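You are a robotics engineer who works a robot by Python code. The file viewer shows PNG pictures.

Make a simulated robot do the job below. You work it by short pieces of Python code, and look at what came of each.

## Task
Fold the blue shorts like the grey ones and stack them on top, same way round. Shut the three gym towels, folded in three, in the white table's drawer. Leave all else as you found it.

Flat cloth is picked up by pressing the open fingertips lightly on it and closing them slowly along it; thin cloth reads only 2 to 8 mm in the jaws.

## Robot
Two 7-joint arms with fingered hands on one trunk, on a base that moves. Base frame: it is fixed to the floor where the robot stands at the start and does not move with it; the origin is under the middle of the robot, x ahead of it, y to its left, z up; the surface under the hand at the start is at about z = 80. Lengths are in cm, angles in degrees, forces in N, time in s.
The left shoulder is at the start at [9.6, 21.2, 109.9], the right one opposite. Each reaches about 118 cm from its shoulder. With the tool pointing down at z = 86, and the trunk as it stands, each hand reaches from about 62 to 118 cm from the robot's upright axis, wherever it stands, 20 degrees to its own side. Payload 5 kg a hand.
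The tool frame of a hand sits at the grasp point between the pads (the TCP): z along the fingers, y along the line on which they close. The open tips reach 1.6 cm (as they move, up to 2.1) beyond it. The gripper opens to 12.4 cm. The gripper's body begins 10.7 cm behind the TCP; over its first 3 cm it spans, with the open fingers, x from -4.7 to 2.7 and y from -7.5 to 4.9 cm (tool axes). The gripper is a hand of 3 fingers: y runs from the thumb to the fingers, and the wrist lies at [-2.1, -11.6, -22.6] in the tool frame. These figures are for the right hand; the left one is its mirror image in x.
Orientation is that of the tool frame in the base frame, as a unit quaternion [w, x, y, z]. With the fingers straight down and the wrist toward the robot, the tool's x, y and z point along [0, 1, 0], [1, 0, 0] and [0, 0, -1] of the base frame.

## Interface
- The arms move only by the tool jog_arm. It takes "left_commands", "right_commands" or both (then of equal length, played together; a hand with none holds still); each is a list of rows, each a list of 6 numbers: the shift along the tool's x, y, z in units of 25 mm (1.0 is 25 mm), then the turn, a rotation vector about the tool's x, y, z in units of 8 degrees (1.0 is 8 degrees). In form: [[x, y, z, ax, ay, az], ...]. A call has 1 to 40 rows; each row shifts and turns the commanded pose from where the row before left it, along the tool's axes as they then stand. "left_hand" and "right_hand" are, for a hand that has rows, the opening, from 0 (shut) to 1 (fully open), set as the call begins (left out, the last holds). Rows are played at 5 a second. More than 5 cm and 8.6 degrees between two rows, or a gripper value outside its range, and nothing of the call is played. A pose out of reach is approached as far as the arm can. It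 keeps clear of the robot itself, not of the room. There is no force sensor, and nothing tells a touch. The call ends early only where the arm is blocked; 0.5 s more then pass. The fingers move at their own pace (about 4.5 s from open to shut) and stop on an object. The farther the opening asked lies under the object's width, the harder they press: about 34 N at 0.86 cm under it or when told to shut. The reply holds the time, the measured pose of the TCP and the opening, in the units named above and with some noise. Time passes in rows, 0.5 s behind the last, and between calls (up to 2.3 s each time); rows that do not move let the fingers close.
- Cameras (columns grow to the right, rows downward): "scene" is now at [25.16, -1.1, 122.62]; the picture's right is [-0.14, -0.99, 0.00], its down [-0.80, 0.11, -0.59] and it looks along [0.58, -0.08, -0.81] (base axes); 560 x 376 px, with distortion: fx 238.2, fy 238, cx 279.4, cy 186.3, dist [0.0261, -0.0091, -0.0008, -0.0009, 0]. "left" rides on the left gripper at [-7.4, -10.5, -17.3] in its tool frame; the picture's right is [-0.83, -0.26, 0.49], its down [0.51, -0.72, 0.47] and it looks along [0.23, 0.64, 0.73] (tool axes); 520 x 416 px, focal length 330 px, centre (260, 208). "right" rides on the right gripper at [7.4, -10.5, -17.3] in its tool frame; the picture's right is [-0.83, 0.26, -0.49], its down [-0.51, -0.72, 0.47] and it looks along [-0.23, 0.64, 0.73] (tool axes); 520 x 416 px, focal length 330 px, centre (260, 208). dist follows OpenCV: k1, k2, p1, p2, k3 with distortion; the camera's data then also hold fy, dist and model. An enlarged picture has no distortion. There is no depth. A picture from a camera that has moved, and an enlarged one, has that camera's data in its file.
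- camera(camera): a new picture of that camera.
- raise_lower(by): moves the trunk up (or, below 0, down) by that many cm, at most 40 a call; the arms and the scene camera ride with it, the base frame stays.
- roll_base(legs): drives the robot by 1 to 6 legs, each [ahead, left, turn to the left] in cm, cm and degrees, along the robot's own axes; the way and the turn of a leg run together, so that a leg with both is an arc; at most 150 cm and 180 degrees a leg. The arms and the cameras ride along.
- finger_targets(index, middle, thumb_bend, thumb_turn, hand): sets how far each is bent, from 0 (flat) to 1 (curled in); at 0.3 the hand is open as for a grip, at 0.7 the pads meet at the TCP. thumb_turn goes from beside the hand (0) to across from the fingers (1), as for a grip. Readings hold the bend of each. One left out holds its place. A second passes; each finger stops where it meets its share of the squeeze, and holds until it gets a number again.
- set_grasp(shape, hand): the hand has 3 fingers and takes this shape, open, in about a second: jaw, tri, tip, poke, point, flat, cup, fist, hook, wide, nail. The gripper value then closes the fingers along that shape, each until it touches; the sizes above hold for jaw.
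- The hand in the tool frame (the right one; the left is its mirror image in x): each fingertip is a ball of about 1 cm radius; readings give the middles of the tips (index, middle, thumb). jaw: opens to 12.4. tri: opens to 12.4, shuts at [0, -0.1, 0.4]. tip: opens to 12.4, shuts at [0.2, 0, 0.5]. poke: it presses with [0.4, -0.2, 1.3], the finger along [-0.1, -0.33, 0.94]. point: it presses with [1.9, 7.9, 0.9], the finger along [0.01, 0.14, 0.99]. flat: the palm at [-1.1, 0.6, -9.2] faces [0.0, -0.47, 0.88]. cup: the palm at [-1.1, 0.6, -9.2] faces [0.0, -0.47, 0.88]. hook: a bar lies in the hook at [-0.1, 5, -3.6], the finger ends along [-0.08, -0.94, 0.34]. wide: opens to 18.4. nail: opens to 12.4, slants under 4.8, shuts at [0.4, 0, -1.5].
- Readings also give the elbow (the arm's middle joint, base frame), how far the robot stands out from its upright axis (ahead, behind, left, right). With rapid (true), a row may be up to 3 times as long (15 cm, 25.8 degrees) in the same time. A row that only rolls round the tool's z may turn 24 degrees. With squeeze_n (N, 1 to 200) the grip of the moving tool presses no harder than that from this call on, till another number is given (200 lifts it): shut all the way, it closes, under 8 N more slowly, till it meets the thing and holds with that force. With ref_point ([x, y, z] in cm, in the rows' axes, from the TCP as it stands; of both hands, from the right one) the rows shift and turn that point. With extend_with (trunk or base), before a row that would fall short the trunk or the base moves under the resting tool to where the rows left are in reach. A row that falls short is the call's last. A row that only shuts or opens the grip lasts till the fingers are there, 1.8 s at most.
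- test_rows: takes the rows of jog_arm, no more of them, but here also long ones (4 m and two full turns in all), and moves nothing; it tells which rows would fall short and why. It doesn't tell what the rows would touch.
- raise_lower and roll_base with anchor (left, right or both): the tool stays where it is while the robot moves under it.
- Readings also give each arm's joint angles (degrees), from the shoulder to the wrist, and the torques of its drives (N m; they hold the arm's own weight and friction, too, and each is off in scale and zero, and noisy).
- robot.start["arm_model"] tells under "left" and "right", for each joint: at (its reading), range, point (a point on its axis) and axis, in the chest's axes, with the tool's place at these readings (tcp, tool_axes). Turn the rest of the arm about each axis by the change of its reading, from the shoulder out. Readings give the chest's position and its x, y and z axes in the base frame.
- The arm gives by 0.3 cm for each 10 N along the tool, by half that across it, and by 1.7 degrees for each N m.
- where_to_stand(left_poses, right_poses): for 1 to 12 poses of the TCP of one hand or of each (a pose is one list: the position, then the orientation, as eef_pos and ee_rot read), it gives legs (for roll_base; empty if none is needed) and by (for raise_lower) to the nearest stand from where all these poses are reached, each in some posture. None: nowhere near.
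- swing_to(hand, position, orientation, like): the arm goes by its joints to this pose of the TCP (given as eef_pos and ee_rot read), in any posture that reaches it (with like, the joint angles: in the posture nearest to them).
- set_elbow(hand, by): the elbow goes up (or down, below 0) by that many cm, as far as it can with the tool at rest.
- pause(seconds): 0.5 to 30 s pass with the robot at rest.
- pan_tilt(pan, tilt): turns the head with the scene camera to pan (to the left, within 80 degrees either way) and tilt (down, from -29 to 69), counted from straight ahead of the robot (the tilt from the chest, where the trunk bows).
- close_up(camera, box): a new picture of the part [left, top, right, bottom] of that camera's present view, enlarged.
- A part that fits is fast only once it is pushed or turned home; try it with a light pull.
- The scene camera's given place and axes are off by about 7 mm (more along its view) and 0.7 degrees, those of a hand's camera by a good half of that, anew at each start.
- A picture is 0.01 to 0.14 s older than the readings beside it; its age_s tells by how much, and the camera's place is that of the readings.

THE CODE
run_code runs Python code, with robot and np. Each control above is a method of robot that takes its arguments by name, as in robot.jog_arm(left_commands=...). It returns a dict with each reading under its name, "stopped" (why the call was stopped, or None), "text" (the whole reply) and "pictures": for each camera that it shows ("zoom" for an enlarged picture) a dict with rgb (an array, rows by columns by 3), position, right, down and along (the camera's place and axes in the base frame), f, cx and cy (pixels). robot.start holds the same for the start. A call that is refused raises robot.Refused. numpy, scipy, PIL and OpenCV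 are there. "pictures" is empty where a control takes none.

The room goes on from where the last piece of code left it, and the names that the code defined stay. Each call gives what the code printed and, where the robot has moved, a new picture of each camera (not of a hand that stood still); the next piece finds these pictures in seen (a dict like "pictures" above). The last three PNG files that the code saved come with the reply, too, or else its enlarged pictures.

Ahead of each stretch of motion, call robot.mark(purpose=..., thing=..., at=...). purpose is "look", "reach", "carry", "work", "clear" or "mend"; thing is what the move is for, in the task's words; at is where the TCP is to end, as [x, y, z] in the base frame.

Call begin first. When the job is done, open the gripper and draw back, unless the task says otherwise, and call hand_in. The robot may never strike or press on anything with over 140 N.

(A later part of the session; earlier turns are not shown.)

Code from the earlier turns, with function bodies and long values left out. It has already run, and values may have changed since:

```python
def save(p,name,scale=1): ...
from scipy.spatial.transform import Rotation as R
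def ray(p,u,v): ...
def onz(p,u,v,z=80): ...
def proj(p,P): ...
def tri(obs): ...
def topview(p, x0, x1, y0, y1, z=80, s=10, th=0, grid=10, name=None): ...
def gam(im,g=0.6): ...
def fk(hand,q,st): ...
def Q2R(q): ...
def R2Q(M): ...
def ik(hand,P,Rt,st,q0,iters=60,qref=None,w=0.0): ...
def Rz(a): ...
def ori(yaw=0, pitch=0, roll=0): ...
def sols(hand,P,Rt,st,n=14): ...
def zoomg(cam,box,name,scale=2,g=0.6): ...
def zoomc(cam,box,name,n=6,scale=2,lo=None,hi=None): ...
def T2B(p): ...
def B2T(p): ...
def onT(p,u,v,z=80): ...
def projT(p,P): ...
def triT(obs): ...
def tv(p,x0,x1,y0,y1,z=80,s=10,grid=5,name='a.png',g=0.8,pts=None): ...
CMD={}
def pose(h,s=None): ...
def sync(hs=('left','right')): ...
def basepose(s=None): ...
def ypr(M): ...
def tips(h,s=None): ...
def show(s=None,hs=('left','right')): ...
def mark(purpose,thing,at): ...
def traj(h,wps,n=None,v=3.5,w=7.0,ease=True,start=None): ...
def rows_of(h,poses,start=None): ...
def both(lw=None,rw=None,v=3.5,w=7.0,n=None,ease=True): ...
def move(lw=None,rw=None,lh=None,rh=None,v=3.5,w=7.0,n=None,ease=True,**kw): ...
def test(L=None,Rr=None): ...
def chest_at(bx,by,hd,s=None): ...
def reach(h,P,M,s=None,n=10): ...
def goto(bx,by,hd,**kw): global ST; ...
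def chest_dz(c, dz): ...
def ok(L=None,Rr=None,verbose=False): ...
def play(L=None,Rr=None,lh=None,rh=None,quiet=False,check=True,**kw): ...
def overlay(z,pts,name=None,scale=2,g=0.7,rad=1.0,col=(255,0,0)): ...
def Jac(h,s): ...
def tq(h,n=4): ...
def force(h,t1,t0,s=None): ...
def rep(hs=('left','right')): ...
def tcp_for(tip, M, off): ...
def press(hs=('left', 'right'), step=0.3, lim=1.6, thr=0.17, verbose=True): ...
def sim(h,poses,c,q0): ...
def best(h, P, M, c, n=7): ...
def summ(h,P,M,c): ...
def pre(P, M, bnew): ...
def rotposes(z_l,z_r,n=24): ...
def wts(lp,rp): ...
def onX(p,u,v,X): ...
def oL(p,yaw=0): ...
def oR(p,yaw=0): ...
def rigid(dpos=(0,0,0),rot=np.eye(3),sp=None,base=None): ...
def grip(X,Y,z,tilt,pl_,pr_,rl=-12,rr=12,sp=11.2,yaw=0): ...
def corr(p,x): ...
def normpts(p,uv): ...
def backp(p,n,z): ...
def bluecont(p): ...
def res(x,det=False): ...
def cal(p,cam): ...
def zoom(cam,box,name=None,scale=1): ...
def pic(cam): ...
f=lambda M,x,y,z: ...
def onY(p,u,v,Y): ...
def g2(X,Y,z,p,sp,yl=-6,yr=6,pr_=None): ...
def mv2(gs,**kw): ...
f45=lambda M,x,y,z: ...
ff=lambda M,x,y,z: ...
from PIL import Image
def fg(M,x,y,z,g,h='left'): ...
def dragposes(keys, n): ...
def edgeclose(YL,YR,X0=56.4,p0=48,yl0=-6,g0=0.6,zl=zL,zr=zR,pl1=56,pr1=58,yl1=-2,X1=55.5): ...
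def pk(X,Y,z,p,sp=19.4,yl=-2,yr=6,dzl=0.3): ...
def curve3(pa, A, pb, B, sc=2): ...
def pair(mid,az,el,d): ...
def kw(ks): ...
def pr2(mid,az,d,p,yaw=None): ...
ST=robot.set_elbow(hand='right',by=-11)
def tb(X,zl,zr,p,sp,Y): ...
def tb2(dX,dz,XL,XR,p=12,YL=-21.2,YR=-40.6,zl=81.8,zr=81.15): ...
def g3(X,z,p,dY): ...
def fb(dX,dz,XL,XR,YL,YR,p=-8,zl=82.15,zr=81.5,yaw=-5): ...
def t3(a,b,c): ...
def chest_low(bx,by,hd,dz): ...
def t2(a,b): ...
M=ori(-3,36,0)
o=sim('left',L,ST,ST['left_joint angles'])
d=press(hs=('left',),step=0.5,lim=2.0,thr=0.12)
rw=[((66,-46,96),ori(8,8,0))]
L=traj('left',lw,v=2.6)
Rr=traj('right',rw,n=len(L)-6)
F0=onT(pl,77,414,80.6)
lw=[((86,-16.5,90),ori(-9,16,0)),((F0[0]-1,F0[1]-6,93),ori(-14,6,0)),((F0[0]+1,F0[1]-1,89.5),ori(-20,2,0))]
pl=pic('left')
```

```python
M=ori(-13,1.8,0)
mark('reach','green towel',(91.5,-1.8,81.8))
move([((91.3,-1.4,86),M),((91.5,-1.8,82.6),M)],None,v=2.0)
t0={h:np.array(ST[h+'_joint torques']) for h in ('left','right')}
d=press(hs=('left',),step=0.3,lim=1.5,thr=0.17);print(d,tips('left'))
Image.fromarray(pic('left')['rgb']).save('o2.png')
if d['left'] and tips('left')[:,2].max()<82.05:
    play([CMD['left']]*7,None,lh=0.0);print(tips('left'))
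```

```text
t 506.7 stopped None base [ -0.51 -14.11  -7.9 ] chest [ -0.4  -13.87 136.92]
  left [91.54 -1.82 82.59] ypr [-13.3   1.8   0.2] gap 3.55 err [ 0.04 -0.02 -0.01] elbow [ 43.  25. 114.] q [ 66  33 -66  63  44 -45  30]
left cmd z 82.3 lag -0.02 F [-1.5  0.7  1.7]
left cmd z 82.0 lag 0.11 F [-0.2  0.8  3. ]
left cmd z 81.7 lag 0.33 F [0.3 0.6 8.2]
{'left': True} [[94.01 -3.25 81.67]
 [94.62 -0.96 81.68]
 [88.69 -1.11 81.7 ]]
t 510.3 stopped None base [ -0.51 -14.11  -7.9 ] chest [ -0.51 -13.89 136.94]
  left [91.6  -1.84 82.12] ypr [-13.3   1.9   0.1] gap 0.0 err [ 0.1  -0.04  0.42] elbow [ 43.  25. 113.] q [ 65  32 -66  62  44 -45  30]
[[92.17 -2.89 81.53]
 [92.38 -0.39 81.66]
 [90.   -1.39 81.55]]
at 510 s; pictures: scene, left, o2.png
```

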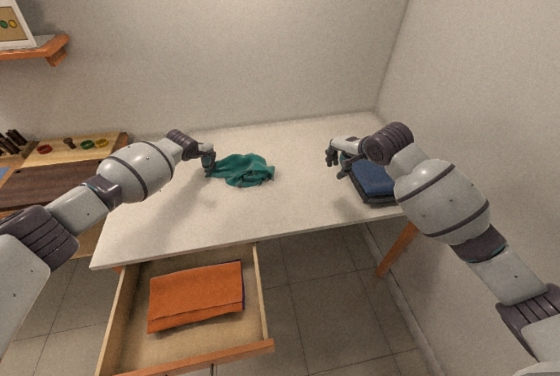

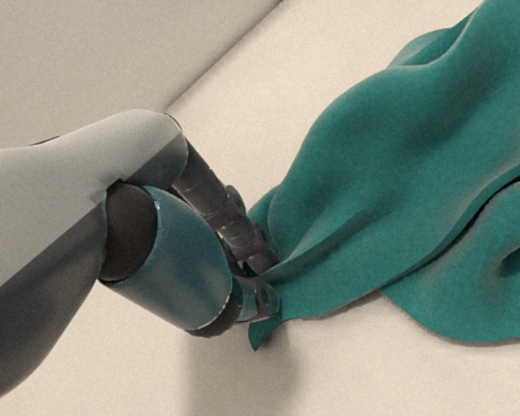

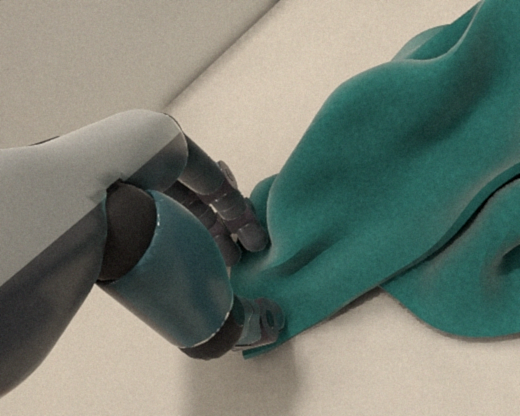

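```python
lw=[((89.5,-1.5,86),ori(-12,4,0)),((80,0,92),ori(-4,8,0)),((68,3,94),ori(6,10,0))]
rw=[((61,-36,95),ori(12,6,0))]
L=traj('left',lw,v=2.4);Rr=traj('right',rw,n=len(L))
mark('work','green towel',lw[-1][0])
play(L,Rr)
g5=zoomc('scene',[170,125,330,232],'o1.png',scale=2,n=3)
```

```text
t 513.8 stopped None base [ -0.51 -14.11  -7.9 ] chest [ -0.43 -13.87 136.93]
  left [68.08  3.04 93.96] ypr [ 5.9 10.  -0. ] gap 0.0 err [ 0.08  0.04 -0.04] elbow [ 30.  42. 115.] q [ 50  56 -60 119  16 -75  75]
  right [ 61.04 -35.96  95.  ] ypr [11.8  5.9  0.1] gap 3.48 err [ 0.04  0.04 -0.  ] elbow [ 13. -63. 100.] q [ 32  34 -30 118  28 -75  22]
at 514 s; pictures: scene, right, left, o1.png
```

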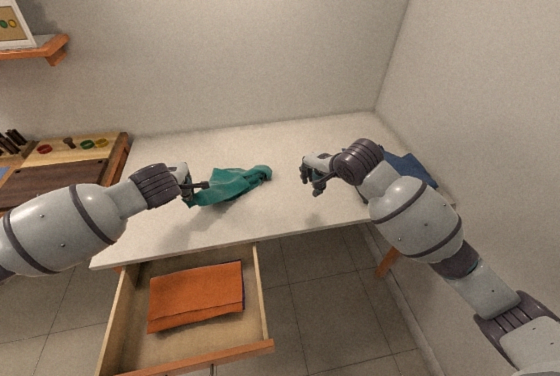

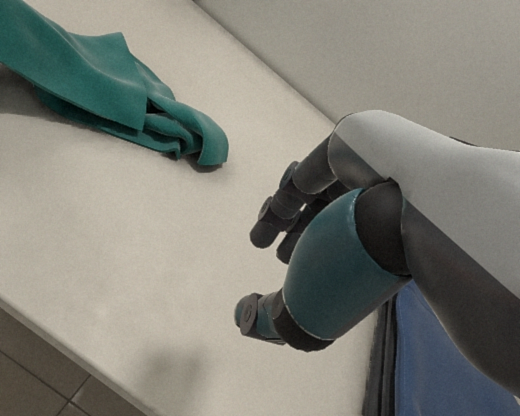

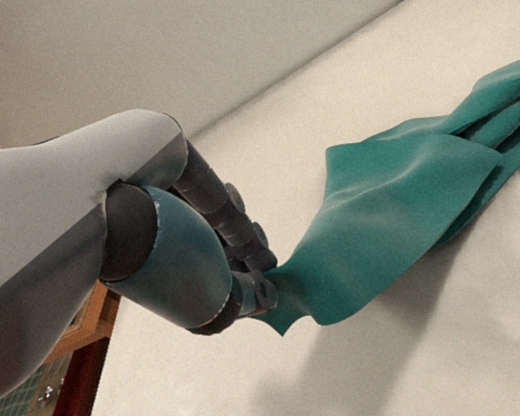

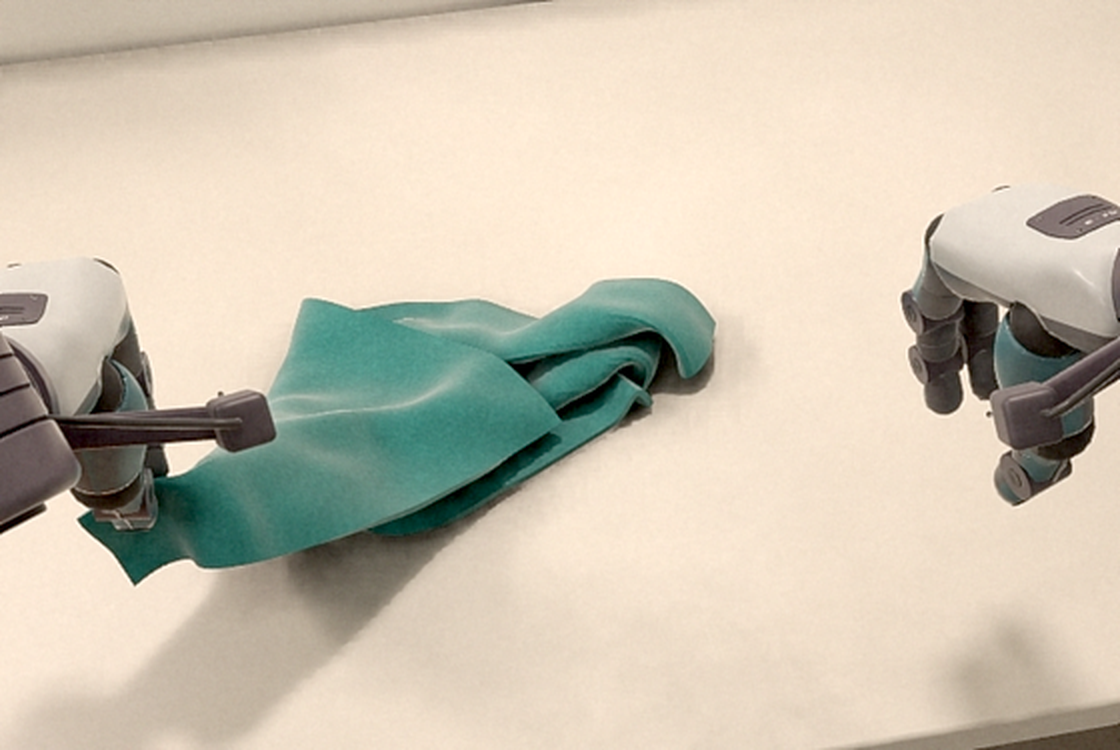

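```python
g5=zoomc('scene',[195,150,285,210],'o1.png',scale=2,n=5)
g6=zoomc('right',[0,20,240,190],'o2.png',scale=2,n=4)
g4=zoomc('left',[380,80,520,260],'o3.png',scale=2,n=4)
```

```text
at 514 s; pictures: o1.png, o2.png, o3.png
```

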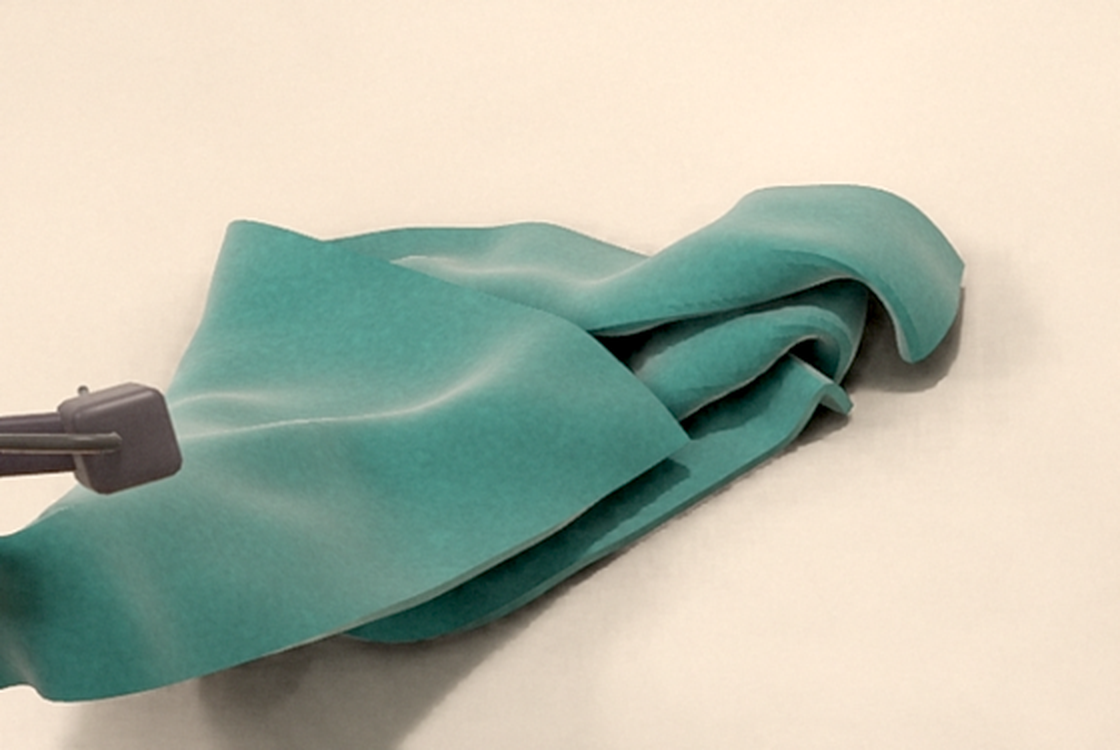

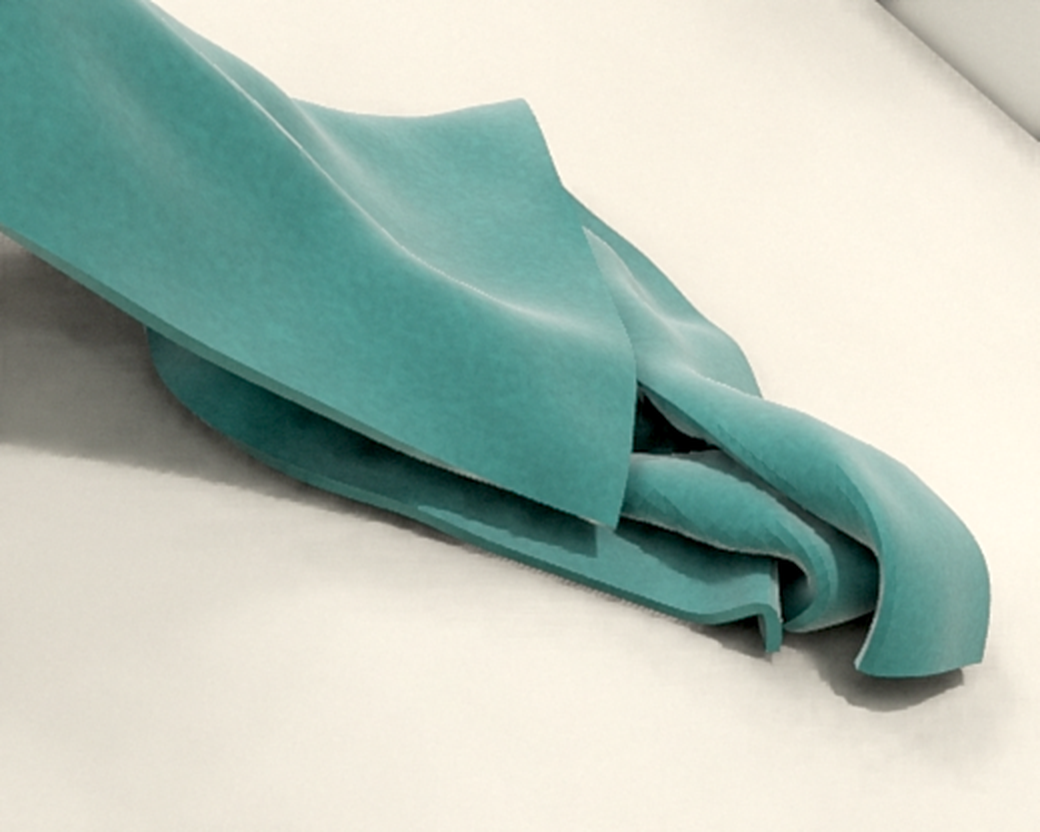

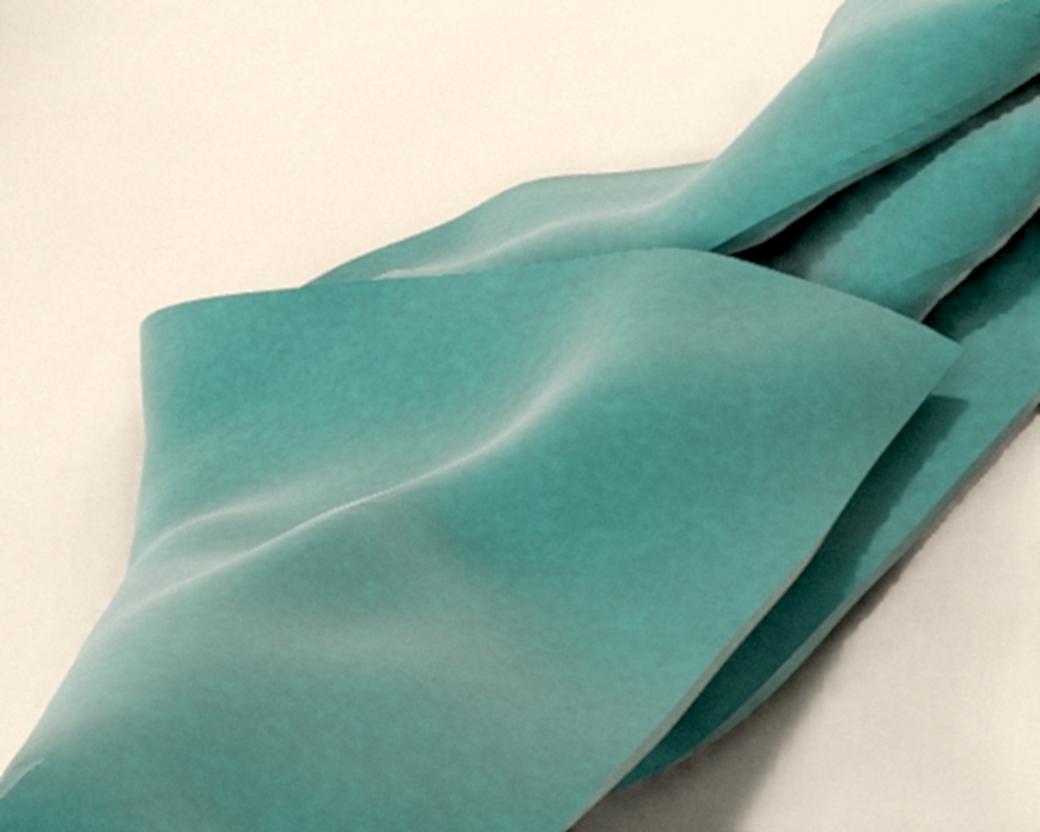

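```python
print('E',triT([(g5,691/2,438/2),(g6,615/2,527/2),(g4,962/2,346/2)]))
print('peak',triT([(g5,237/2,222/2),(g6,523/2,100/2),(g4,147/2,317/2)]))
print('bend',triT([(g5,565/2,320/2),(g6,632/2,350/2),(g4,680/2,250/2)]))
curve3(g6,[(550,503),(450,462),(350,420),(200,345),(20,238)],g5,[(691,438),(620,485),(560,528),(480,575),(400,612),(300,645),(200,675),(60,700)])
print(onT(g6,600/2,585/2,80.4).round(1),onT(g6,300/2,485/2,80.4).round(1))
```

```text
E (array([ 78.45, -16.97,  82.16]), array([0.24, 0.3 , 0.27]))
peak (array([89.96, -3.2 , 83.8 ]), array([0.14, 0.23, 0.18]))
bend (array([ 82.06, -13.68,  84.63]), array([0.15, 0.17, 0.09]))
(550, 503) -> [633. 477.] [ 77.4 -15.2  81.9] 0.0
(450, 462) -> [578. 515.] [ 75.3 -13.3  82.9] 0.0
(350, 420) -> [522. 550.] [ 73.5 -11.6  83.6] 0.02
(200, 345) -> [438. 595.] [71.4 -9.  84.7] 0.01
(20, 238) -> [329. 635.] [69.6 -6.  85.8] 0.0
[ 77.6 -17.3  80.4] [ 73.5 -10.6  80.4]
at 514 s; pictures: none, as the robot has not moved
```

```python
lw=[((67.5,1,101),ori(10,10,-8))]
rw=[((64,-29,92),ori(28,28,0)),((68.5,-21.5,88.5),ori(40,44,0))]
Rr=traj('right',rw,v=2.6);L=traj('left',lw,n=len(Rr))
for h,s in (('left',L),('right',Rr)):
    o=sim(h,s,ST,ST[h+'_joint angles']);print(o[-1][0].round(),o[-1][2][3:].round(),max(x[1] for x in o))
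mark('reach','green towel',rw[-1][0])
play(L,Rr,rh=0.36)
g5=zoomc('scene',[195,150,285,210],'o1.png',scale=2,n=4)
g6=zoomc('right',[60,170,330,386],'o2.png',scale=2,n=3)
```

```text
[ 52.  57. -55. 124.  22. -78.  79.] [[ 30.  42. 117.]
 [ 39.  31. 117.]
 [ 52.   4. 121.]
 [ 56.   4. 117.]] 0.009795472758981523
[ 40.  37. -56.  97.  54.  -5. -10.] [[ 16. -64. 103.]
 [ 28. -57.  99.]
 [ 51. -39.  97.]
 [ 56. -35.  96.]] 0.026444456377425696
t 516.5 stopped None base [ -0.51 -14.11  -7.9 ] chest [ -0.43 -13.87 136.95]
  left [ 67.48   1.02 100.9 ] ypr [ 9.7 10.2 -7.8] gap 0.0 err [-0.02  0.02 -0.1 ] elbow [ 30.  42. 117.] q [ 52  57 -55 124  22 -78  79]
  right [ 68.53 -21.48  88.38] ypr [39.9 43.9  0.1] gap 4.32 err [ 0.03  0.02 -0.12] elbow [ 16. -64. 103.] q [ 40  37 -56  97  53  -5  -9]
at 517 s; pictures: scene, right, left, o1.png, o2.png
```

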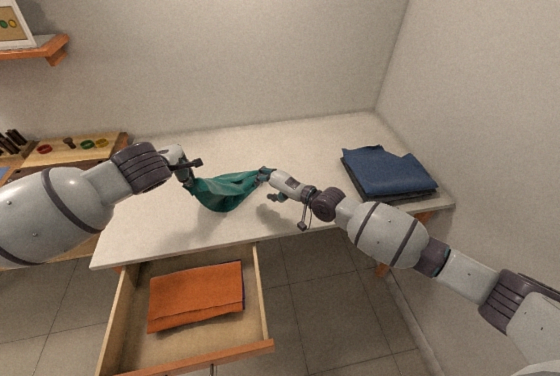

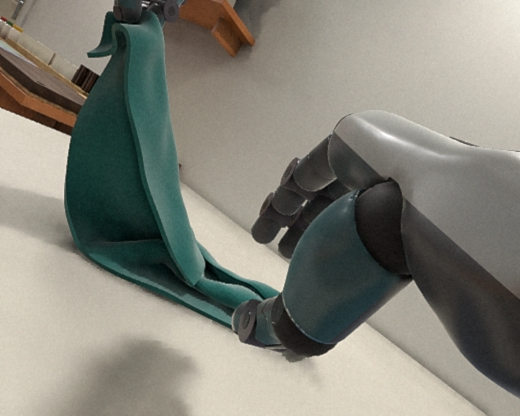

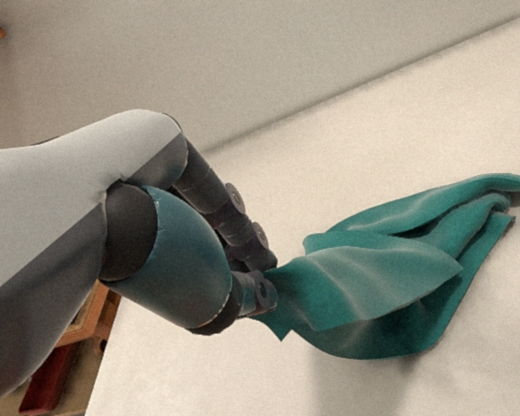

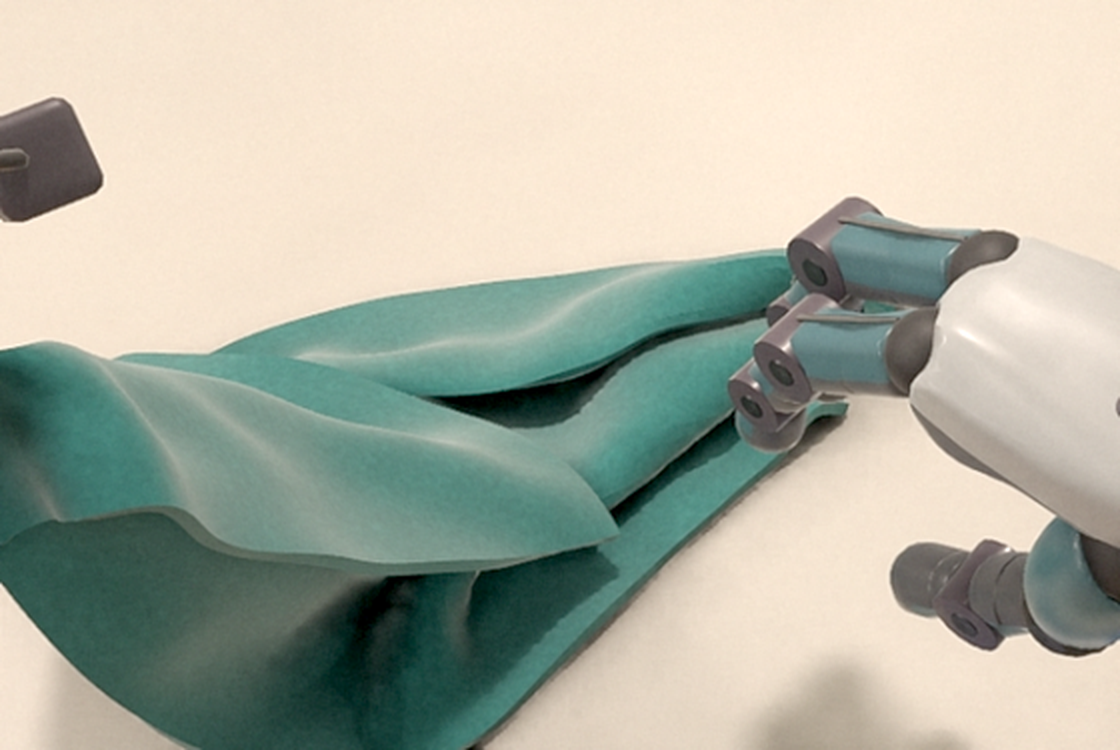

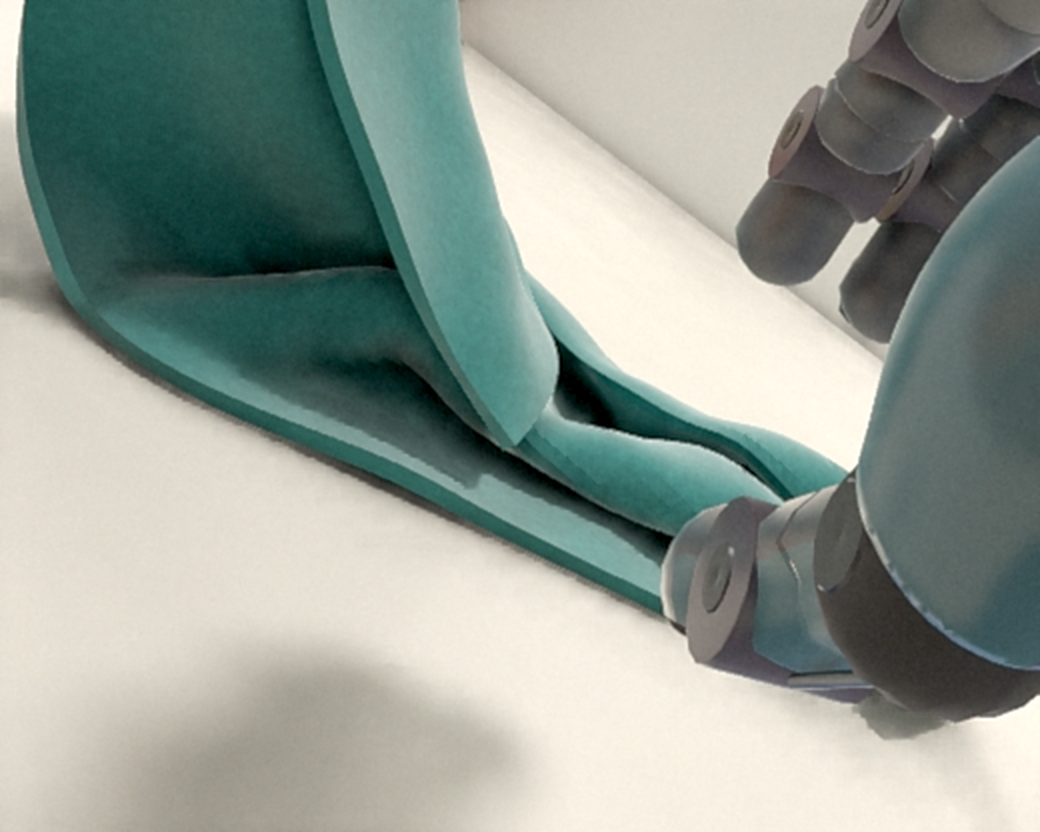

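```python
pl=pic('left')
print('E',triT([(g5,618/2,537/2),(g6,515/2,446/2),(pl,463,269)]))
curve3(g6,[(480,405),(440,345),(405,280),(370,190),(335,90)],g5,[(618,537),(560,548),(480,562),(400,569),(320,561),(240,553),(190,530),(150,510),(60,520)])
print('long');curve3(g6,[(545,410),(557,370),(545,325)],g5,[(618,537),(595,495),(565,465),(520,437),(460,412)])
print('under',triT([(g5,472/2,578/2),(g6,400/2,360/2)]))
```

```text
E (array([ 74.82, -14.25,  82.19]), array([0.25, 0.34, 0.29]))
(480, 405) -> [554. 549.] [ 74.6 -12.5  82.2] 0.02
(440, 345) -> [506. 558.] [ 73.9 -11.   82.9] 0.01
(405, 280) -> [463. 564.] [73.1 -9.8 84. ] 0.02
(370, 190) -> [409. 568.] [71.9 -8.4 85.5] 0.0
(335, 90) -> [333. 562.] [71.2 -6.4 87. ] 0.01
long
(545, 410) -> [610. 523.] [ 74.3 -14.4  83.4] 0.0
(557, 370) -> [602. 507.] [ 74.  -14.2  84.5] 0.0
(545, 325) -> [612. 526.] [ 72.  -14.5  85.8] 0.0
under (array([74.47, -9.85, 81.68]), array([0.03, 0.03]))
at 517 s; pictures: none, as the robot has not moved
```

```python
import inspect
show()
```

```text
t 516.5 stopped None base [ -0.51 -14.11  -7.9 ] chest [ -0.43 -13.87 136.95]
  left [ 67.48   1.02 100.9 ] ypr [ 9.7 10.2 -7.8] gap 0.0 err [-0.02  0.02 -0.1 ] elbow [ 30.  42. 117.] q [ 52  57 -55 124  22 -78  79]
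  right [ 68.53 -21.48  88.38] ypr [39.9 43.9  0.1] gap 4.32 err [ 0.03  0.02 -0.12] elbow [ 16. -64. 103.] q [ 40  37 -56  97  53  -5  -9]
at 517 s; pictures: none, as the robot has not moved
```

```python
ps=pic('scene');pr=pic('right');pl=pic('left')
for p,n in((ps,'s.png'),(pr,'r.png'),(pl,'l.png')):
    im=Image.fromarray(gam(p['rgb'],0.8));im.resize((im.width*2,im.height*2),Image.LANCZOS).save(n)
print(tips('right').round(1));print(tips('left').round(1))
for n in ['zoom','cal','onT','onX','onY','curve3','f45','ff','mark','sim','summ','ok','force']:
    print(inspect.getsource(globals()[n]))
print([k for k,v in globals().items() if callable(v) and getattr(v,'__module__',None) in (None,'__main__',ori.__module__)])
```

```text
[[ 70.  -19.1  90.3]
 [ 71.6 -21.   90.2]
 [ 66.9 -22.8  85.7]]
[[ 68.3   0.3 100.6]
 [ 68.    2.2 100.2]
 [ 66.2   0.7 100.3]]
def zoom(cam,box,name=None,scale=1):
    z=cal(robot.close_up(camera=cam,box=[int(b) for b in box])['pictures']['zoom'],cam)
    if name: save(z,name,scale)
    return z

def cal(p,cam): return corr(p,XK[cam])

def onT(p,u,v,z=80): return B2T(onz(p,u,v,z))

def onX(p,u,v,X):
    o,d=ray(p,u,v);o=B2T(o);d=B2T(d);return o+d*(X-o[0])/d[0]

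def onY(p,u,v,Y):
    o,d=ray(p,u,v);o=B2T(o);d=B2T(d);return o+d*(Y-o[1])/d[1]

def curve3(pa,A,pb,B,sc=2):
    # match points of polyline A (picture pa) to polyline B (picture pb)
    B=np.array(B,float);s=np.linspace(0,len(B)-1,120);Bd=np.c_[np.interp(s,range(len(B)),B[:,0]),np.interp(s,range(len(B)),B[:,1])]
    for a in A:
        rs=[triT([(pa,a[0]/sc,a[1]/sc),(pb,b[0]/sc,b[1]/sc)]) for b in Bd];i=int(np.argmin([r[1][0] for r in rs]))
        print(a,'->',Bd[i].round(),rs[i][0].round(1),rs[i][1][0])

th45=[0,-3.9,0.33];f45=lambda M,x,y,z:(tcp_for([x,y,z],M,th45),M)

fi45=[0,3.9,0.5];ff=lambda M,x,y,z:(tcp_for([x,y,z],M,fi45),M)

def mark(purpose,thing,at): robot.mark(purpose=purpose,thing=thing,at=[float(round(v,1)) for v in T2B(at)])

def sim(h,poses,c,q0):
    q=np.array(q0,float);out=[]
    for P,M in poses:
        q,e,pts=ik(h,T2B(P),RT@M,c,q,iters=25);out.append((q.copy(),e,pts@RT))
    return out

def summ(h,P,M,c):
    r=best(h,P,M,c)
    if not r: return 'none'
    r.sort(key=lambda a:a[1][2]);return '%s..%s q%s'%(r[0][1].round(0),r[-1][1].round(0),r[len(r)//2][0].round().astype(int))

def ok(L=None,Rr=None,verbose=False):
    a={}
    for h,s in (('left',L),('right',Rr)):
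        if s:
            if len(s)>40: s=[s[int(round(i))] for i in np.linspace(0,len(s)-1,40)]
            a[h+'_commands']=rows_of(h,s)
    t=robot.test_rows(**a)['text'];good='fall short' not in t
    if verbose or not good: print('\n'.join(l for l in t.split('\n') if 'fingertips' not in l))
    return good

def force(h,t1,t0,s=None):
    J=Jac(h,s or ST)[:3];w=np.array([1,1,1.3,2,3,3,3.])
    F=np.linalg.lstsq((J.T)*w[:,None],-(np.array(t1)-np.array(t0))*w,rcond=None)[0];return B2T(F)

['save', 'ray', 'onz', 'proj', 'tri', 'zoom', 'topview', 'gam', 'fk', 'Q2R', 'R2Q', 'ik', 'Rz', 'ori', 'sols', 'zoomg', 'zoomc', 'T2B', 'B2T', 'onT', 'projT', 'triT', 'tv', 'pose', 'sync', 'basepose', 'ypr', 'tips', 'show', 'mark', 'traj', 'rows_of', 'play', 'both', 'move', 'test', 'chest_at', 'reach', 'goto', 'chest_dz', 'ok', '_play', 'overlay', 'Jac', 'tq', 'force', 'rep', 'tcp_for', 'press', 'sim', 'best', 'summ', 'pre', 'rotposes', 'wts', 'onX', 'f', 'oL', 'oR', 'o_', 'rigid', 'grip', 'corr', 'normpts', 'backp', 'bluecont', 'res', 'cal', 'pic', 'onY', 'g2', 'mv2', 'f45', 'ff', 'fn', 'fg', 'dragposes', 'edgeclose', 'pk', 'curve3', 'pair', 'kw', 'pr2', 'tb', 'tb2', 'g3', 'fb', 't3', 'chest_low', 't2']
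at 517 s; pictures: s.png, r.png, l.png
```

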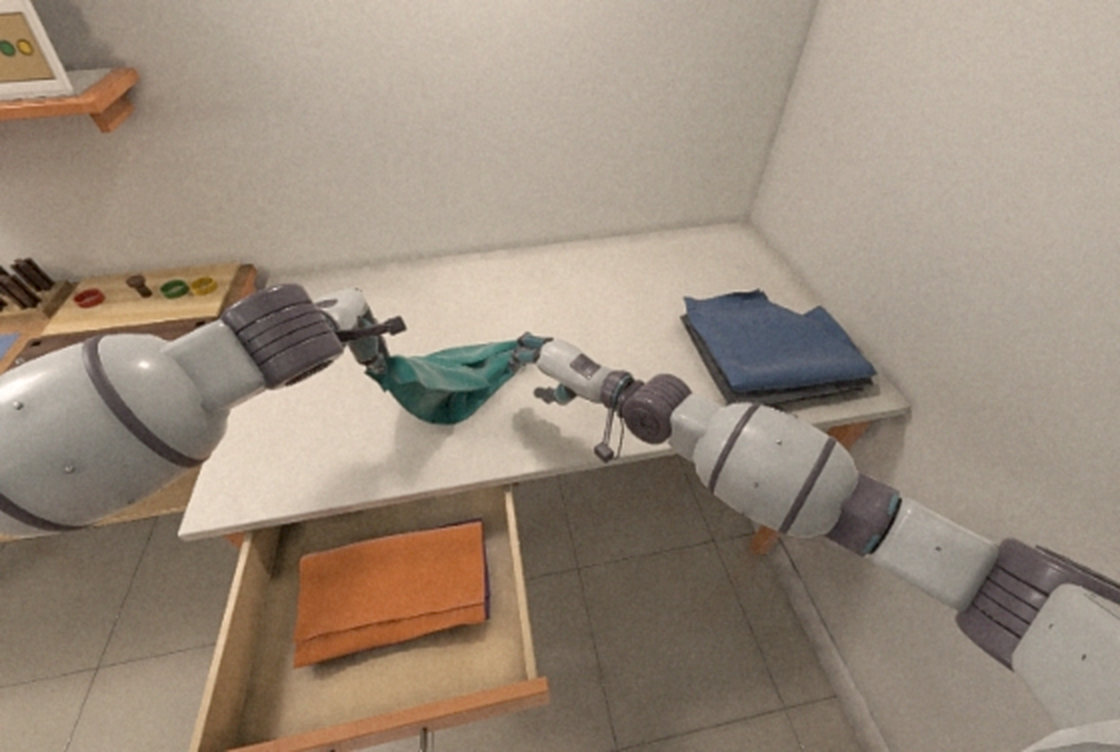

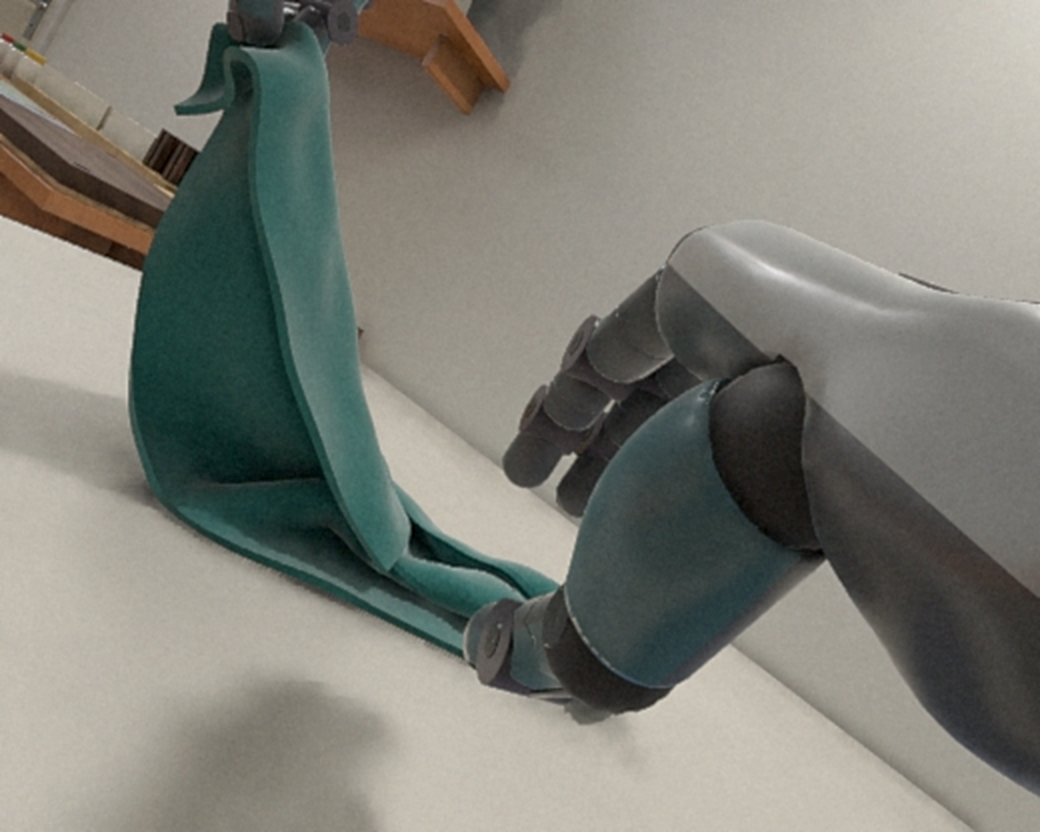

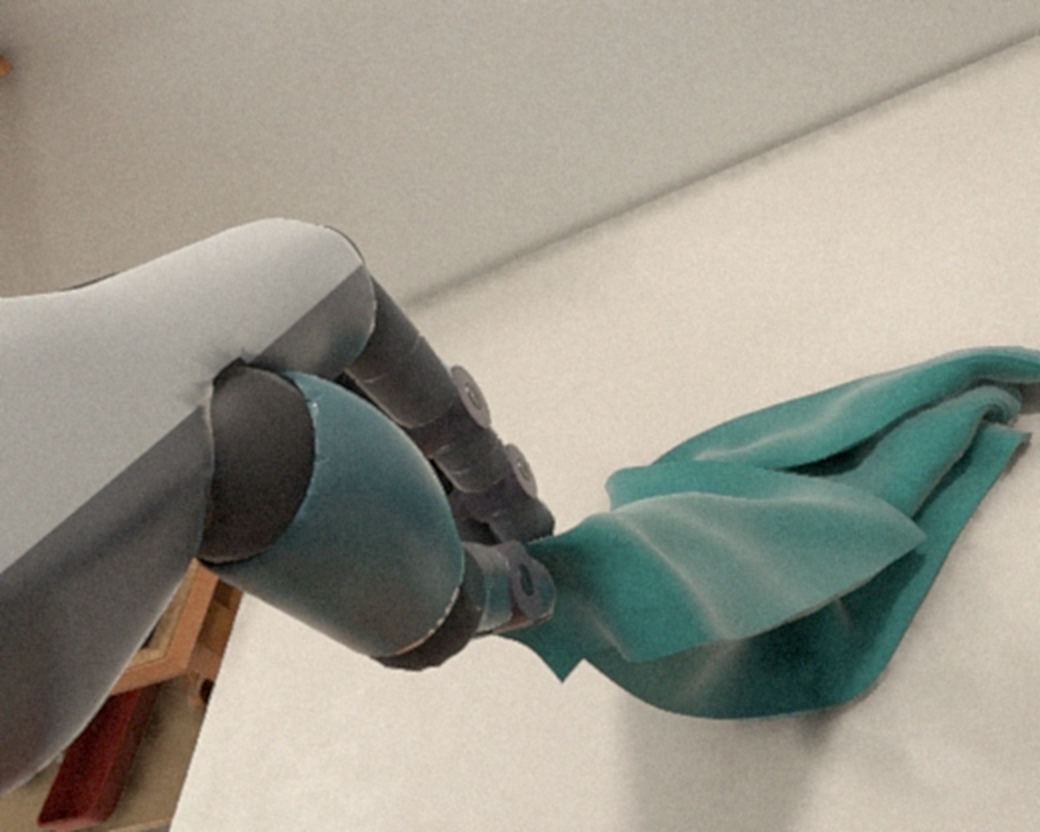

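```python
def Rx_(a): return R.from_euler('x',a,degrees=True).as_matrix()
curve3(pl,[(925,538),(900,515),(875,500),(850,490)],pr,[(388,572),(407,547),(409,520),(398,495),(385,460)])
ME=Rz(20)@Rx_(30)@ori(0,50,0)
L,Rr=both([([67.5,1,106.3],None)],[([69,-17.5,90],ME)],2.0,5.0,None,True)
print(len(L),ok(L,Rr))
o=sim('right',Rr,ST,ST['right_joint angles'] if 'right_joint angles' in ST else [40,37,-56,97,53,-5,-9]);print(o[-1][0].round(),o[-1][1],o[-1][2].round())
mark('reach','green towel',[69,-17.5,90])
play(L,Rr)
ps=pic('scene');pr=pic('right');pl=pic('left')
for p,n in ((ps,'s.png'),(pr,'r.png'),(pl,'l.png')):
    im=Image.fromarray(gam(p['rgb'],0.8));im.resize((im.width*2,im.height*2),Image.LANCZOS).save(n)
print(tips('right').round(1))
```

```text
(925, 538) -> [402. 504.] [ 73.3 -13.5  85.5] 0.0
(900, 515) -> [409. 525.] [ 75.5 -13.2  84.2] 0.11
(875, 500) -> [409. 526.] [ 76.9 -12.5  83.7] 0.23
(850, 490) -> [409. 525.] [ 78.3 -11.7  83.3] 0.23
9 True
[ 14.   7. -21.  99.  38. -15.   0.] 0.027456960664910865 [[ -0. -27. 137.]
 [ -1. -35. 137.]
 [ -1. -37. 122.]
 [  4. -40.  89.]
 [ 19. -37.  88.]
 [ 47. -30.  94.]
 [ 52. -28.  94.]]
t 519.0 stopped None base [ -0.51 -14.12  -7.9 ] chest [ -0.45 -13.87 136.97]
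  left [ 67.52   1.02 106.27] ypr [ 9.6 10.3 -7.8] gap 0.0 err [ 0.02  0.02 -0.03] elbow [ 31.  42. 119.] q [ 56  58 -53 126  27 -82  77]
  right [ 68.99 -17.56  89.91] ypr [-10.7  41.4  41.7] gap 4.32 err [-0.01 -0.06 -0.09] elbow [  5. -40.  89.] q [ 14   7 -21  99  38 -15   1]
[[ 71.4 -17.   92.2]
 [ 72.1 -19.   90.9]
 [ 66.8 -16.8  87.5]]
at 519 s; pictures: scene, right, left, s.png, r.png, l.png
```

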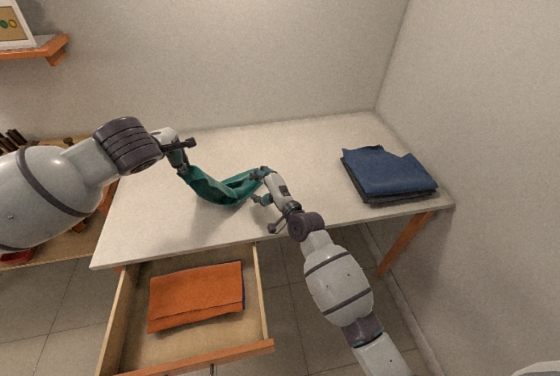

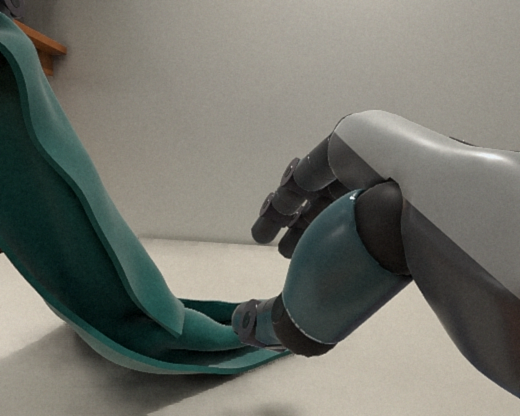

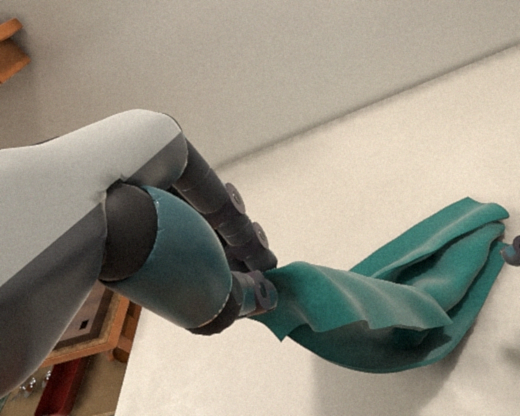

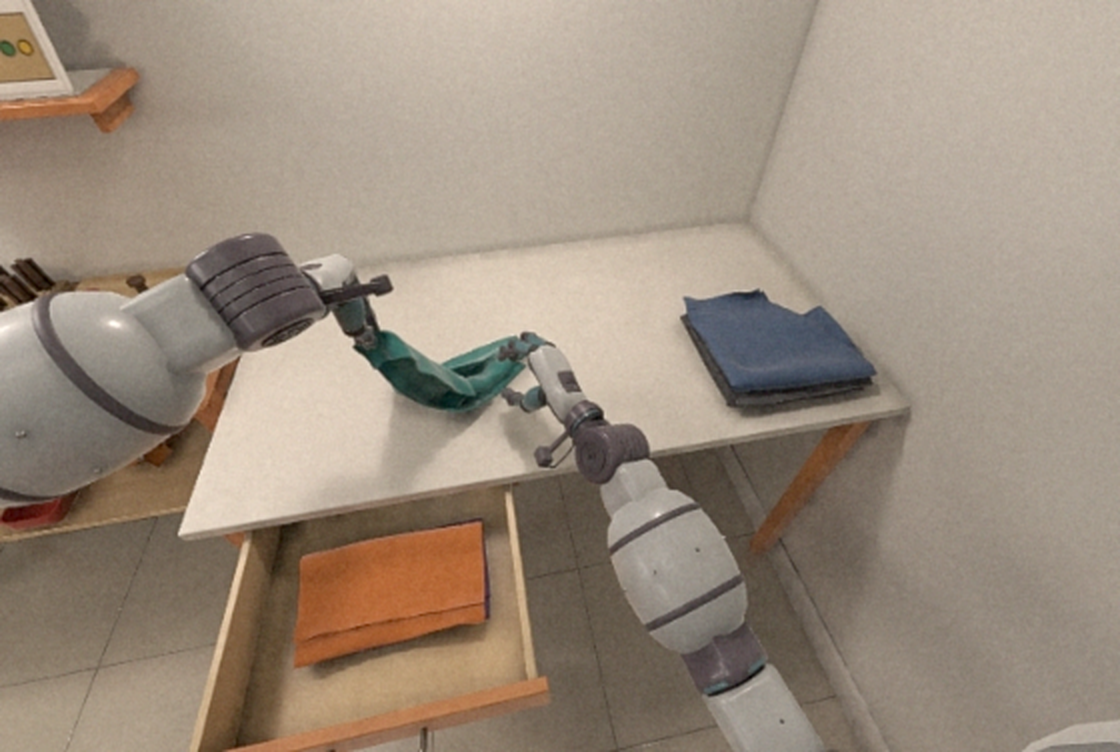

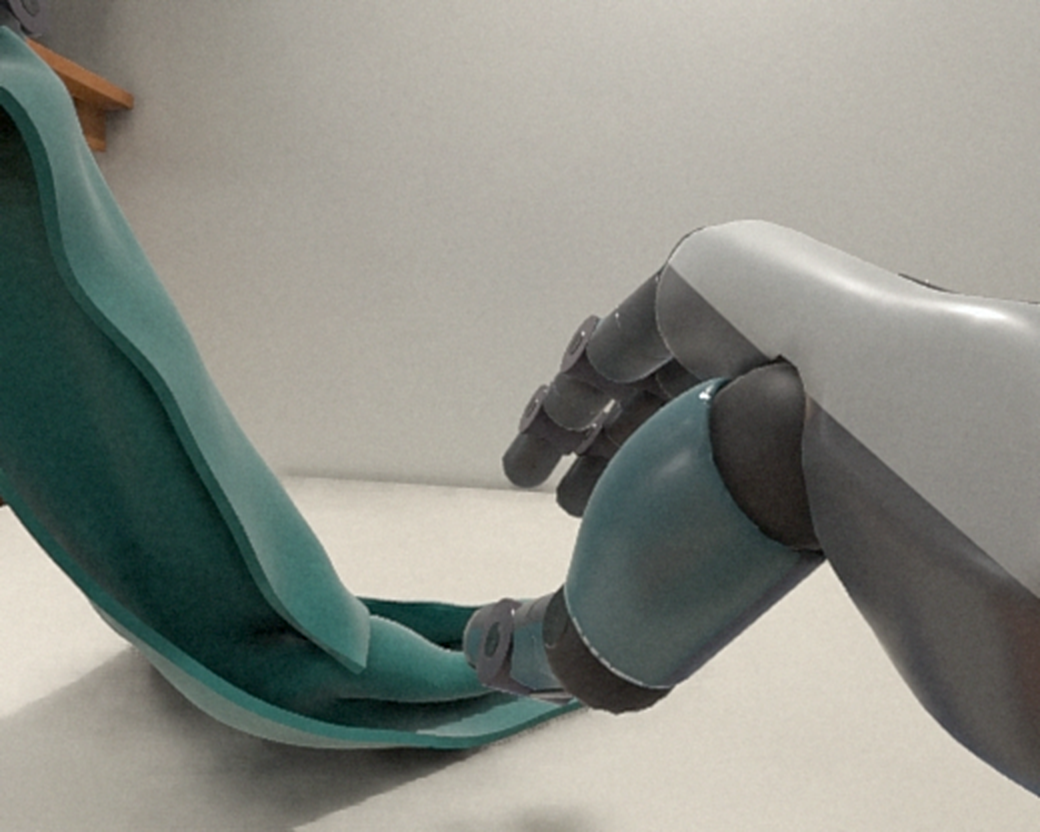

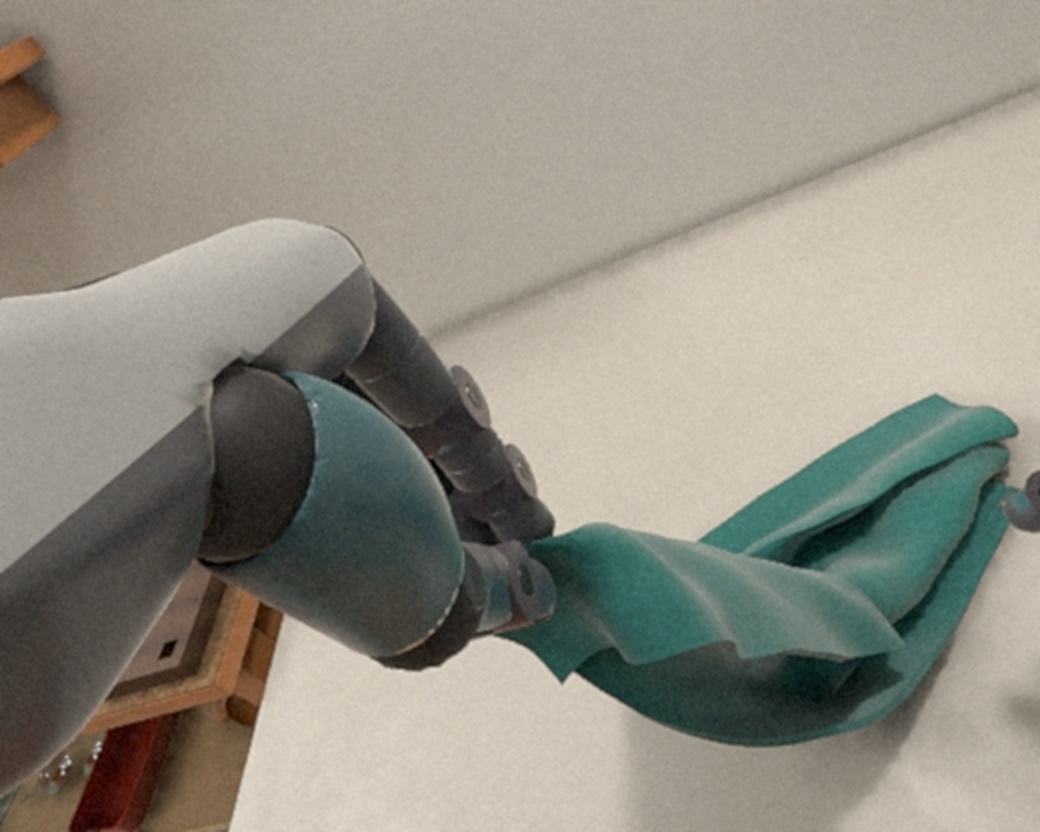

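```python
print(triT([(pl,906/2,646/2),(pr,364/2,671/2)]))
curve3(pr,[(340,655),(310,632),(285,606),(260,570),(240,530),(200,460),(160,385),(110,328)],pl,[(906,646),(880,653),(840,660),(810,656),(775,654),(742,658),(733,641),(700,646),(665,659),(636,664)])
curve3(pr,[(366,650),(369,630),(368,613)],pl,[(906,646),(890,622),(870,600),(840,582),(810,570)])
curve3(pr,[(560,708),(480,738),(400,740),(320,732),(260,712),(200,672)],pl,[(1010,510),(975,590),(940,655),(905,700),(870,728),(820,741),(760,745),(700,738),(650,720),(600,692)])
zr_=zoomc('right',[100,240,260,400],'zr.png',n=4,scale=2)
zl_=zoomc('left',[350,240,510,400],'zl.png',n=4,scale=2)
```

```text
(array([ 71.17, -11.35,  84.52]), array([0.18, 0.18]))
(340, 655) -> [882. 652.] [ 71.  -10.3  85. ] 0.0
(310, 632) -> [863. 656.] [70.6 -9.2 86. ] 0.01
(285, 606) -> [847. 659.] [70.2 -8.5 87.1] 0.02
(260, 570) -> [836. 660.] [69.6 -7.9 88.6] 0.01
(240, 530) -> [827. 658.] [69.1 -7.4 90.2] 0.01
(200, 460) -> [804. 656.] [68.3 -6.5 92.7] 0.01
(160, 385) -> [783. 654.] [67.4 -5.7 95.2] 0.01
(110, 328) -> [747. 657.] [66.8 -4.5 97. ] 0.0
(366, 650) -> [906. 646.] [ 70.9 -11.4  85.4] 0.02
(369, 630) -> [896. 631.] [ 71.5 -11.2  85.9] 0.0
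(368, 613) -> [890. 623.] [ 71.8 -11.1  86.4] 0.0
(560, 708) -> [989. 558.] [ 76.9 -18.4  80.5] 0.02
(480, 738) -> [960. 618.] [ 73.8 -15.3  80.6] 0.03
(400, 740) -> [933. 664.] [ 71.2 -12.7  81.9] 0.06
(320, 732) -> [901. 703.] [ 69.2 -10.3  83.1] 0.02
(260, 712) -> [878. 722.] [68.1 -8.7 84.3] 0.04
(200, 672) -> [843. 735.] [67.3 -7.  85.9] 0.03
at 519 s; pictures: zr.png, zl.png
```

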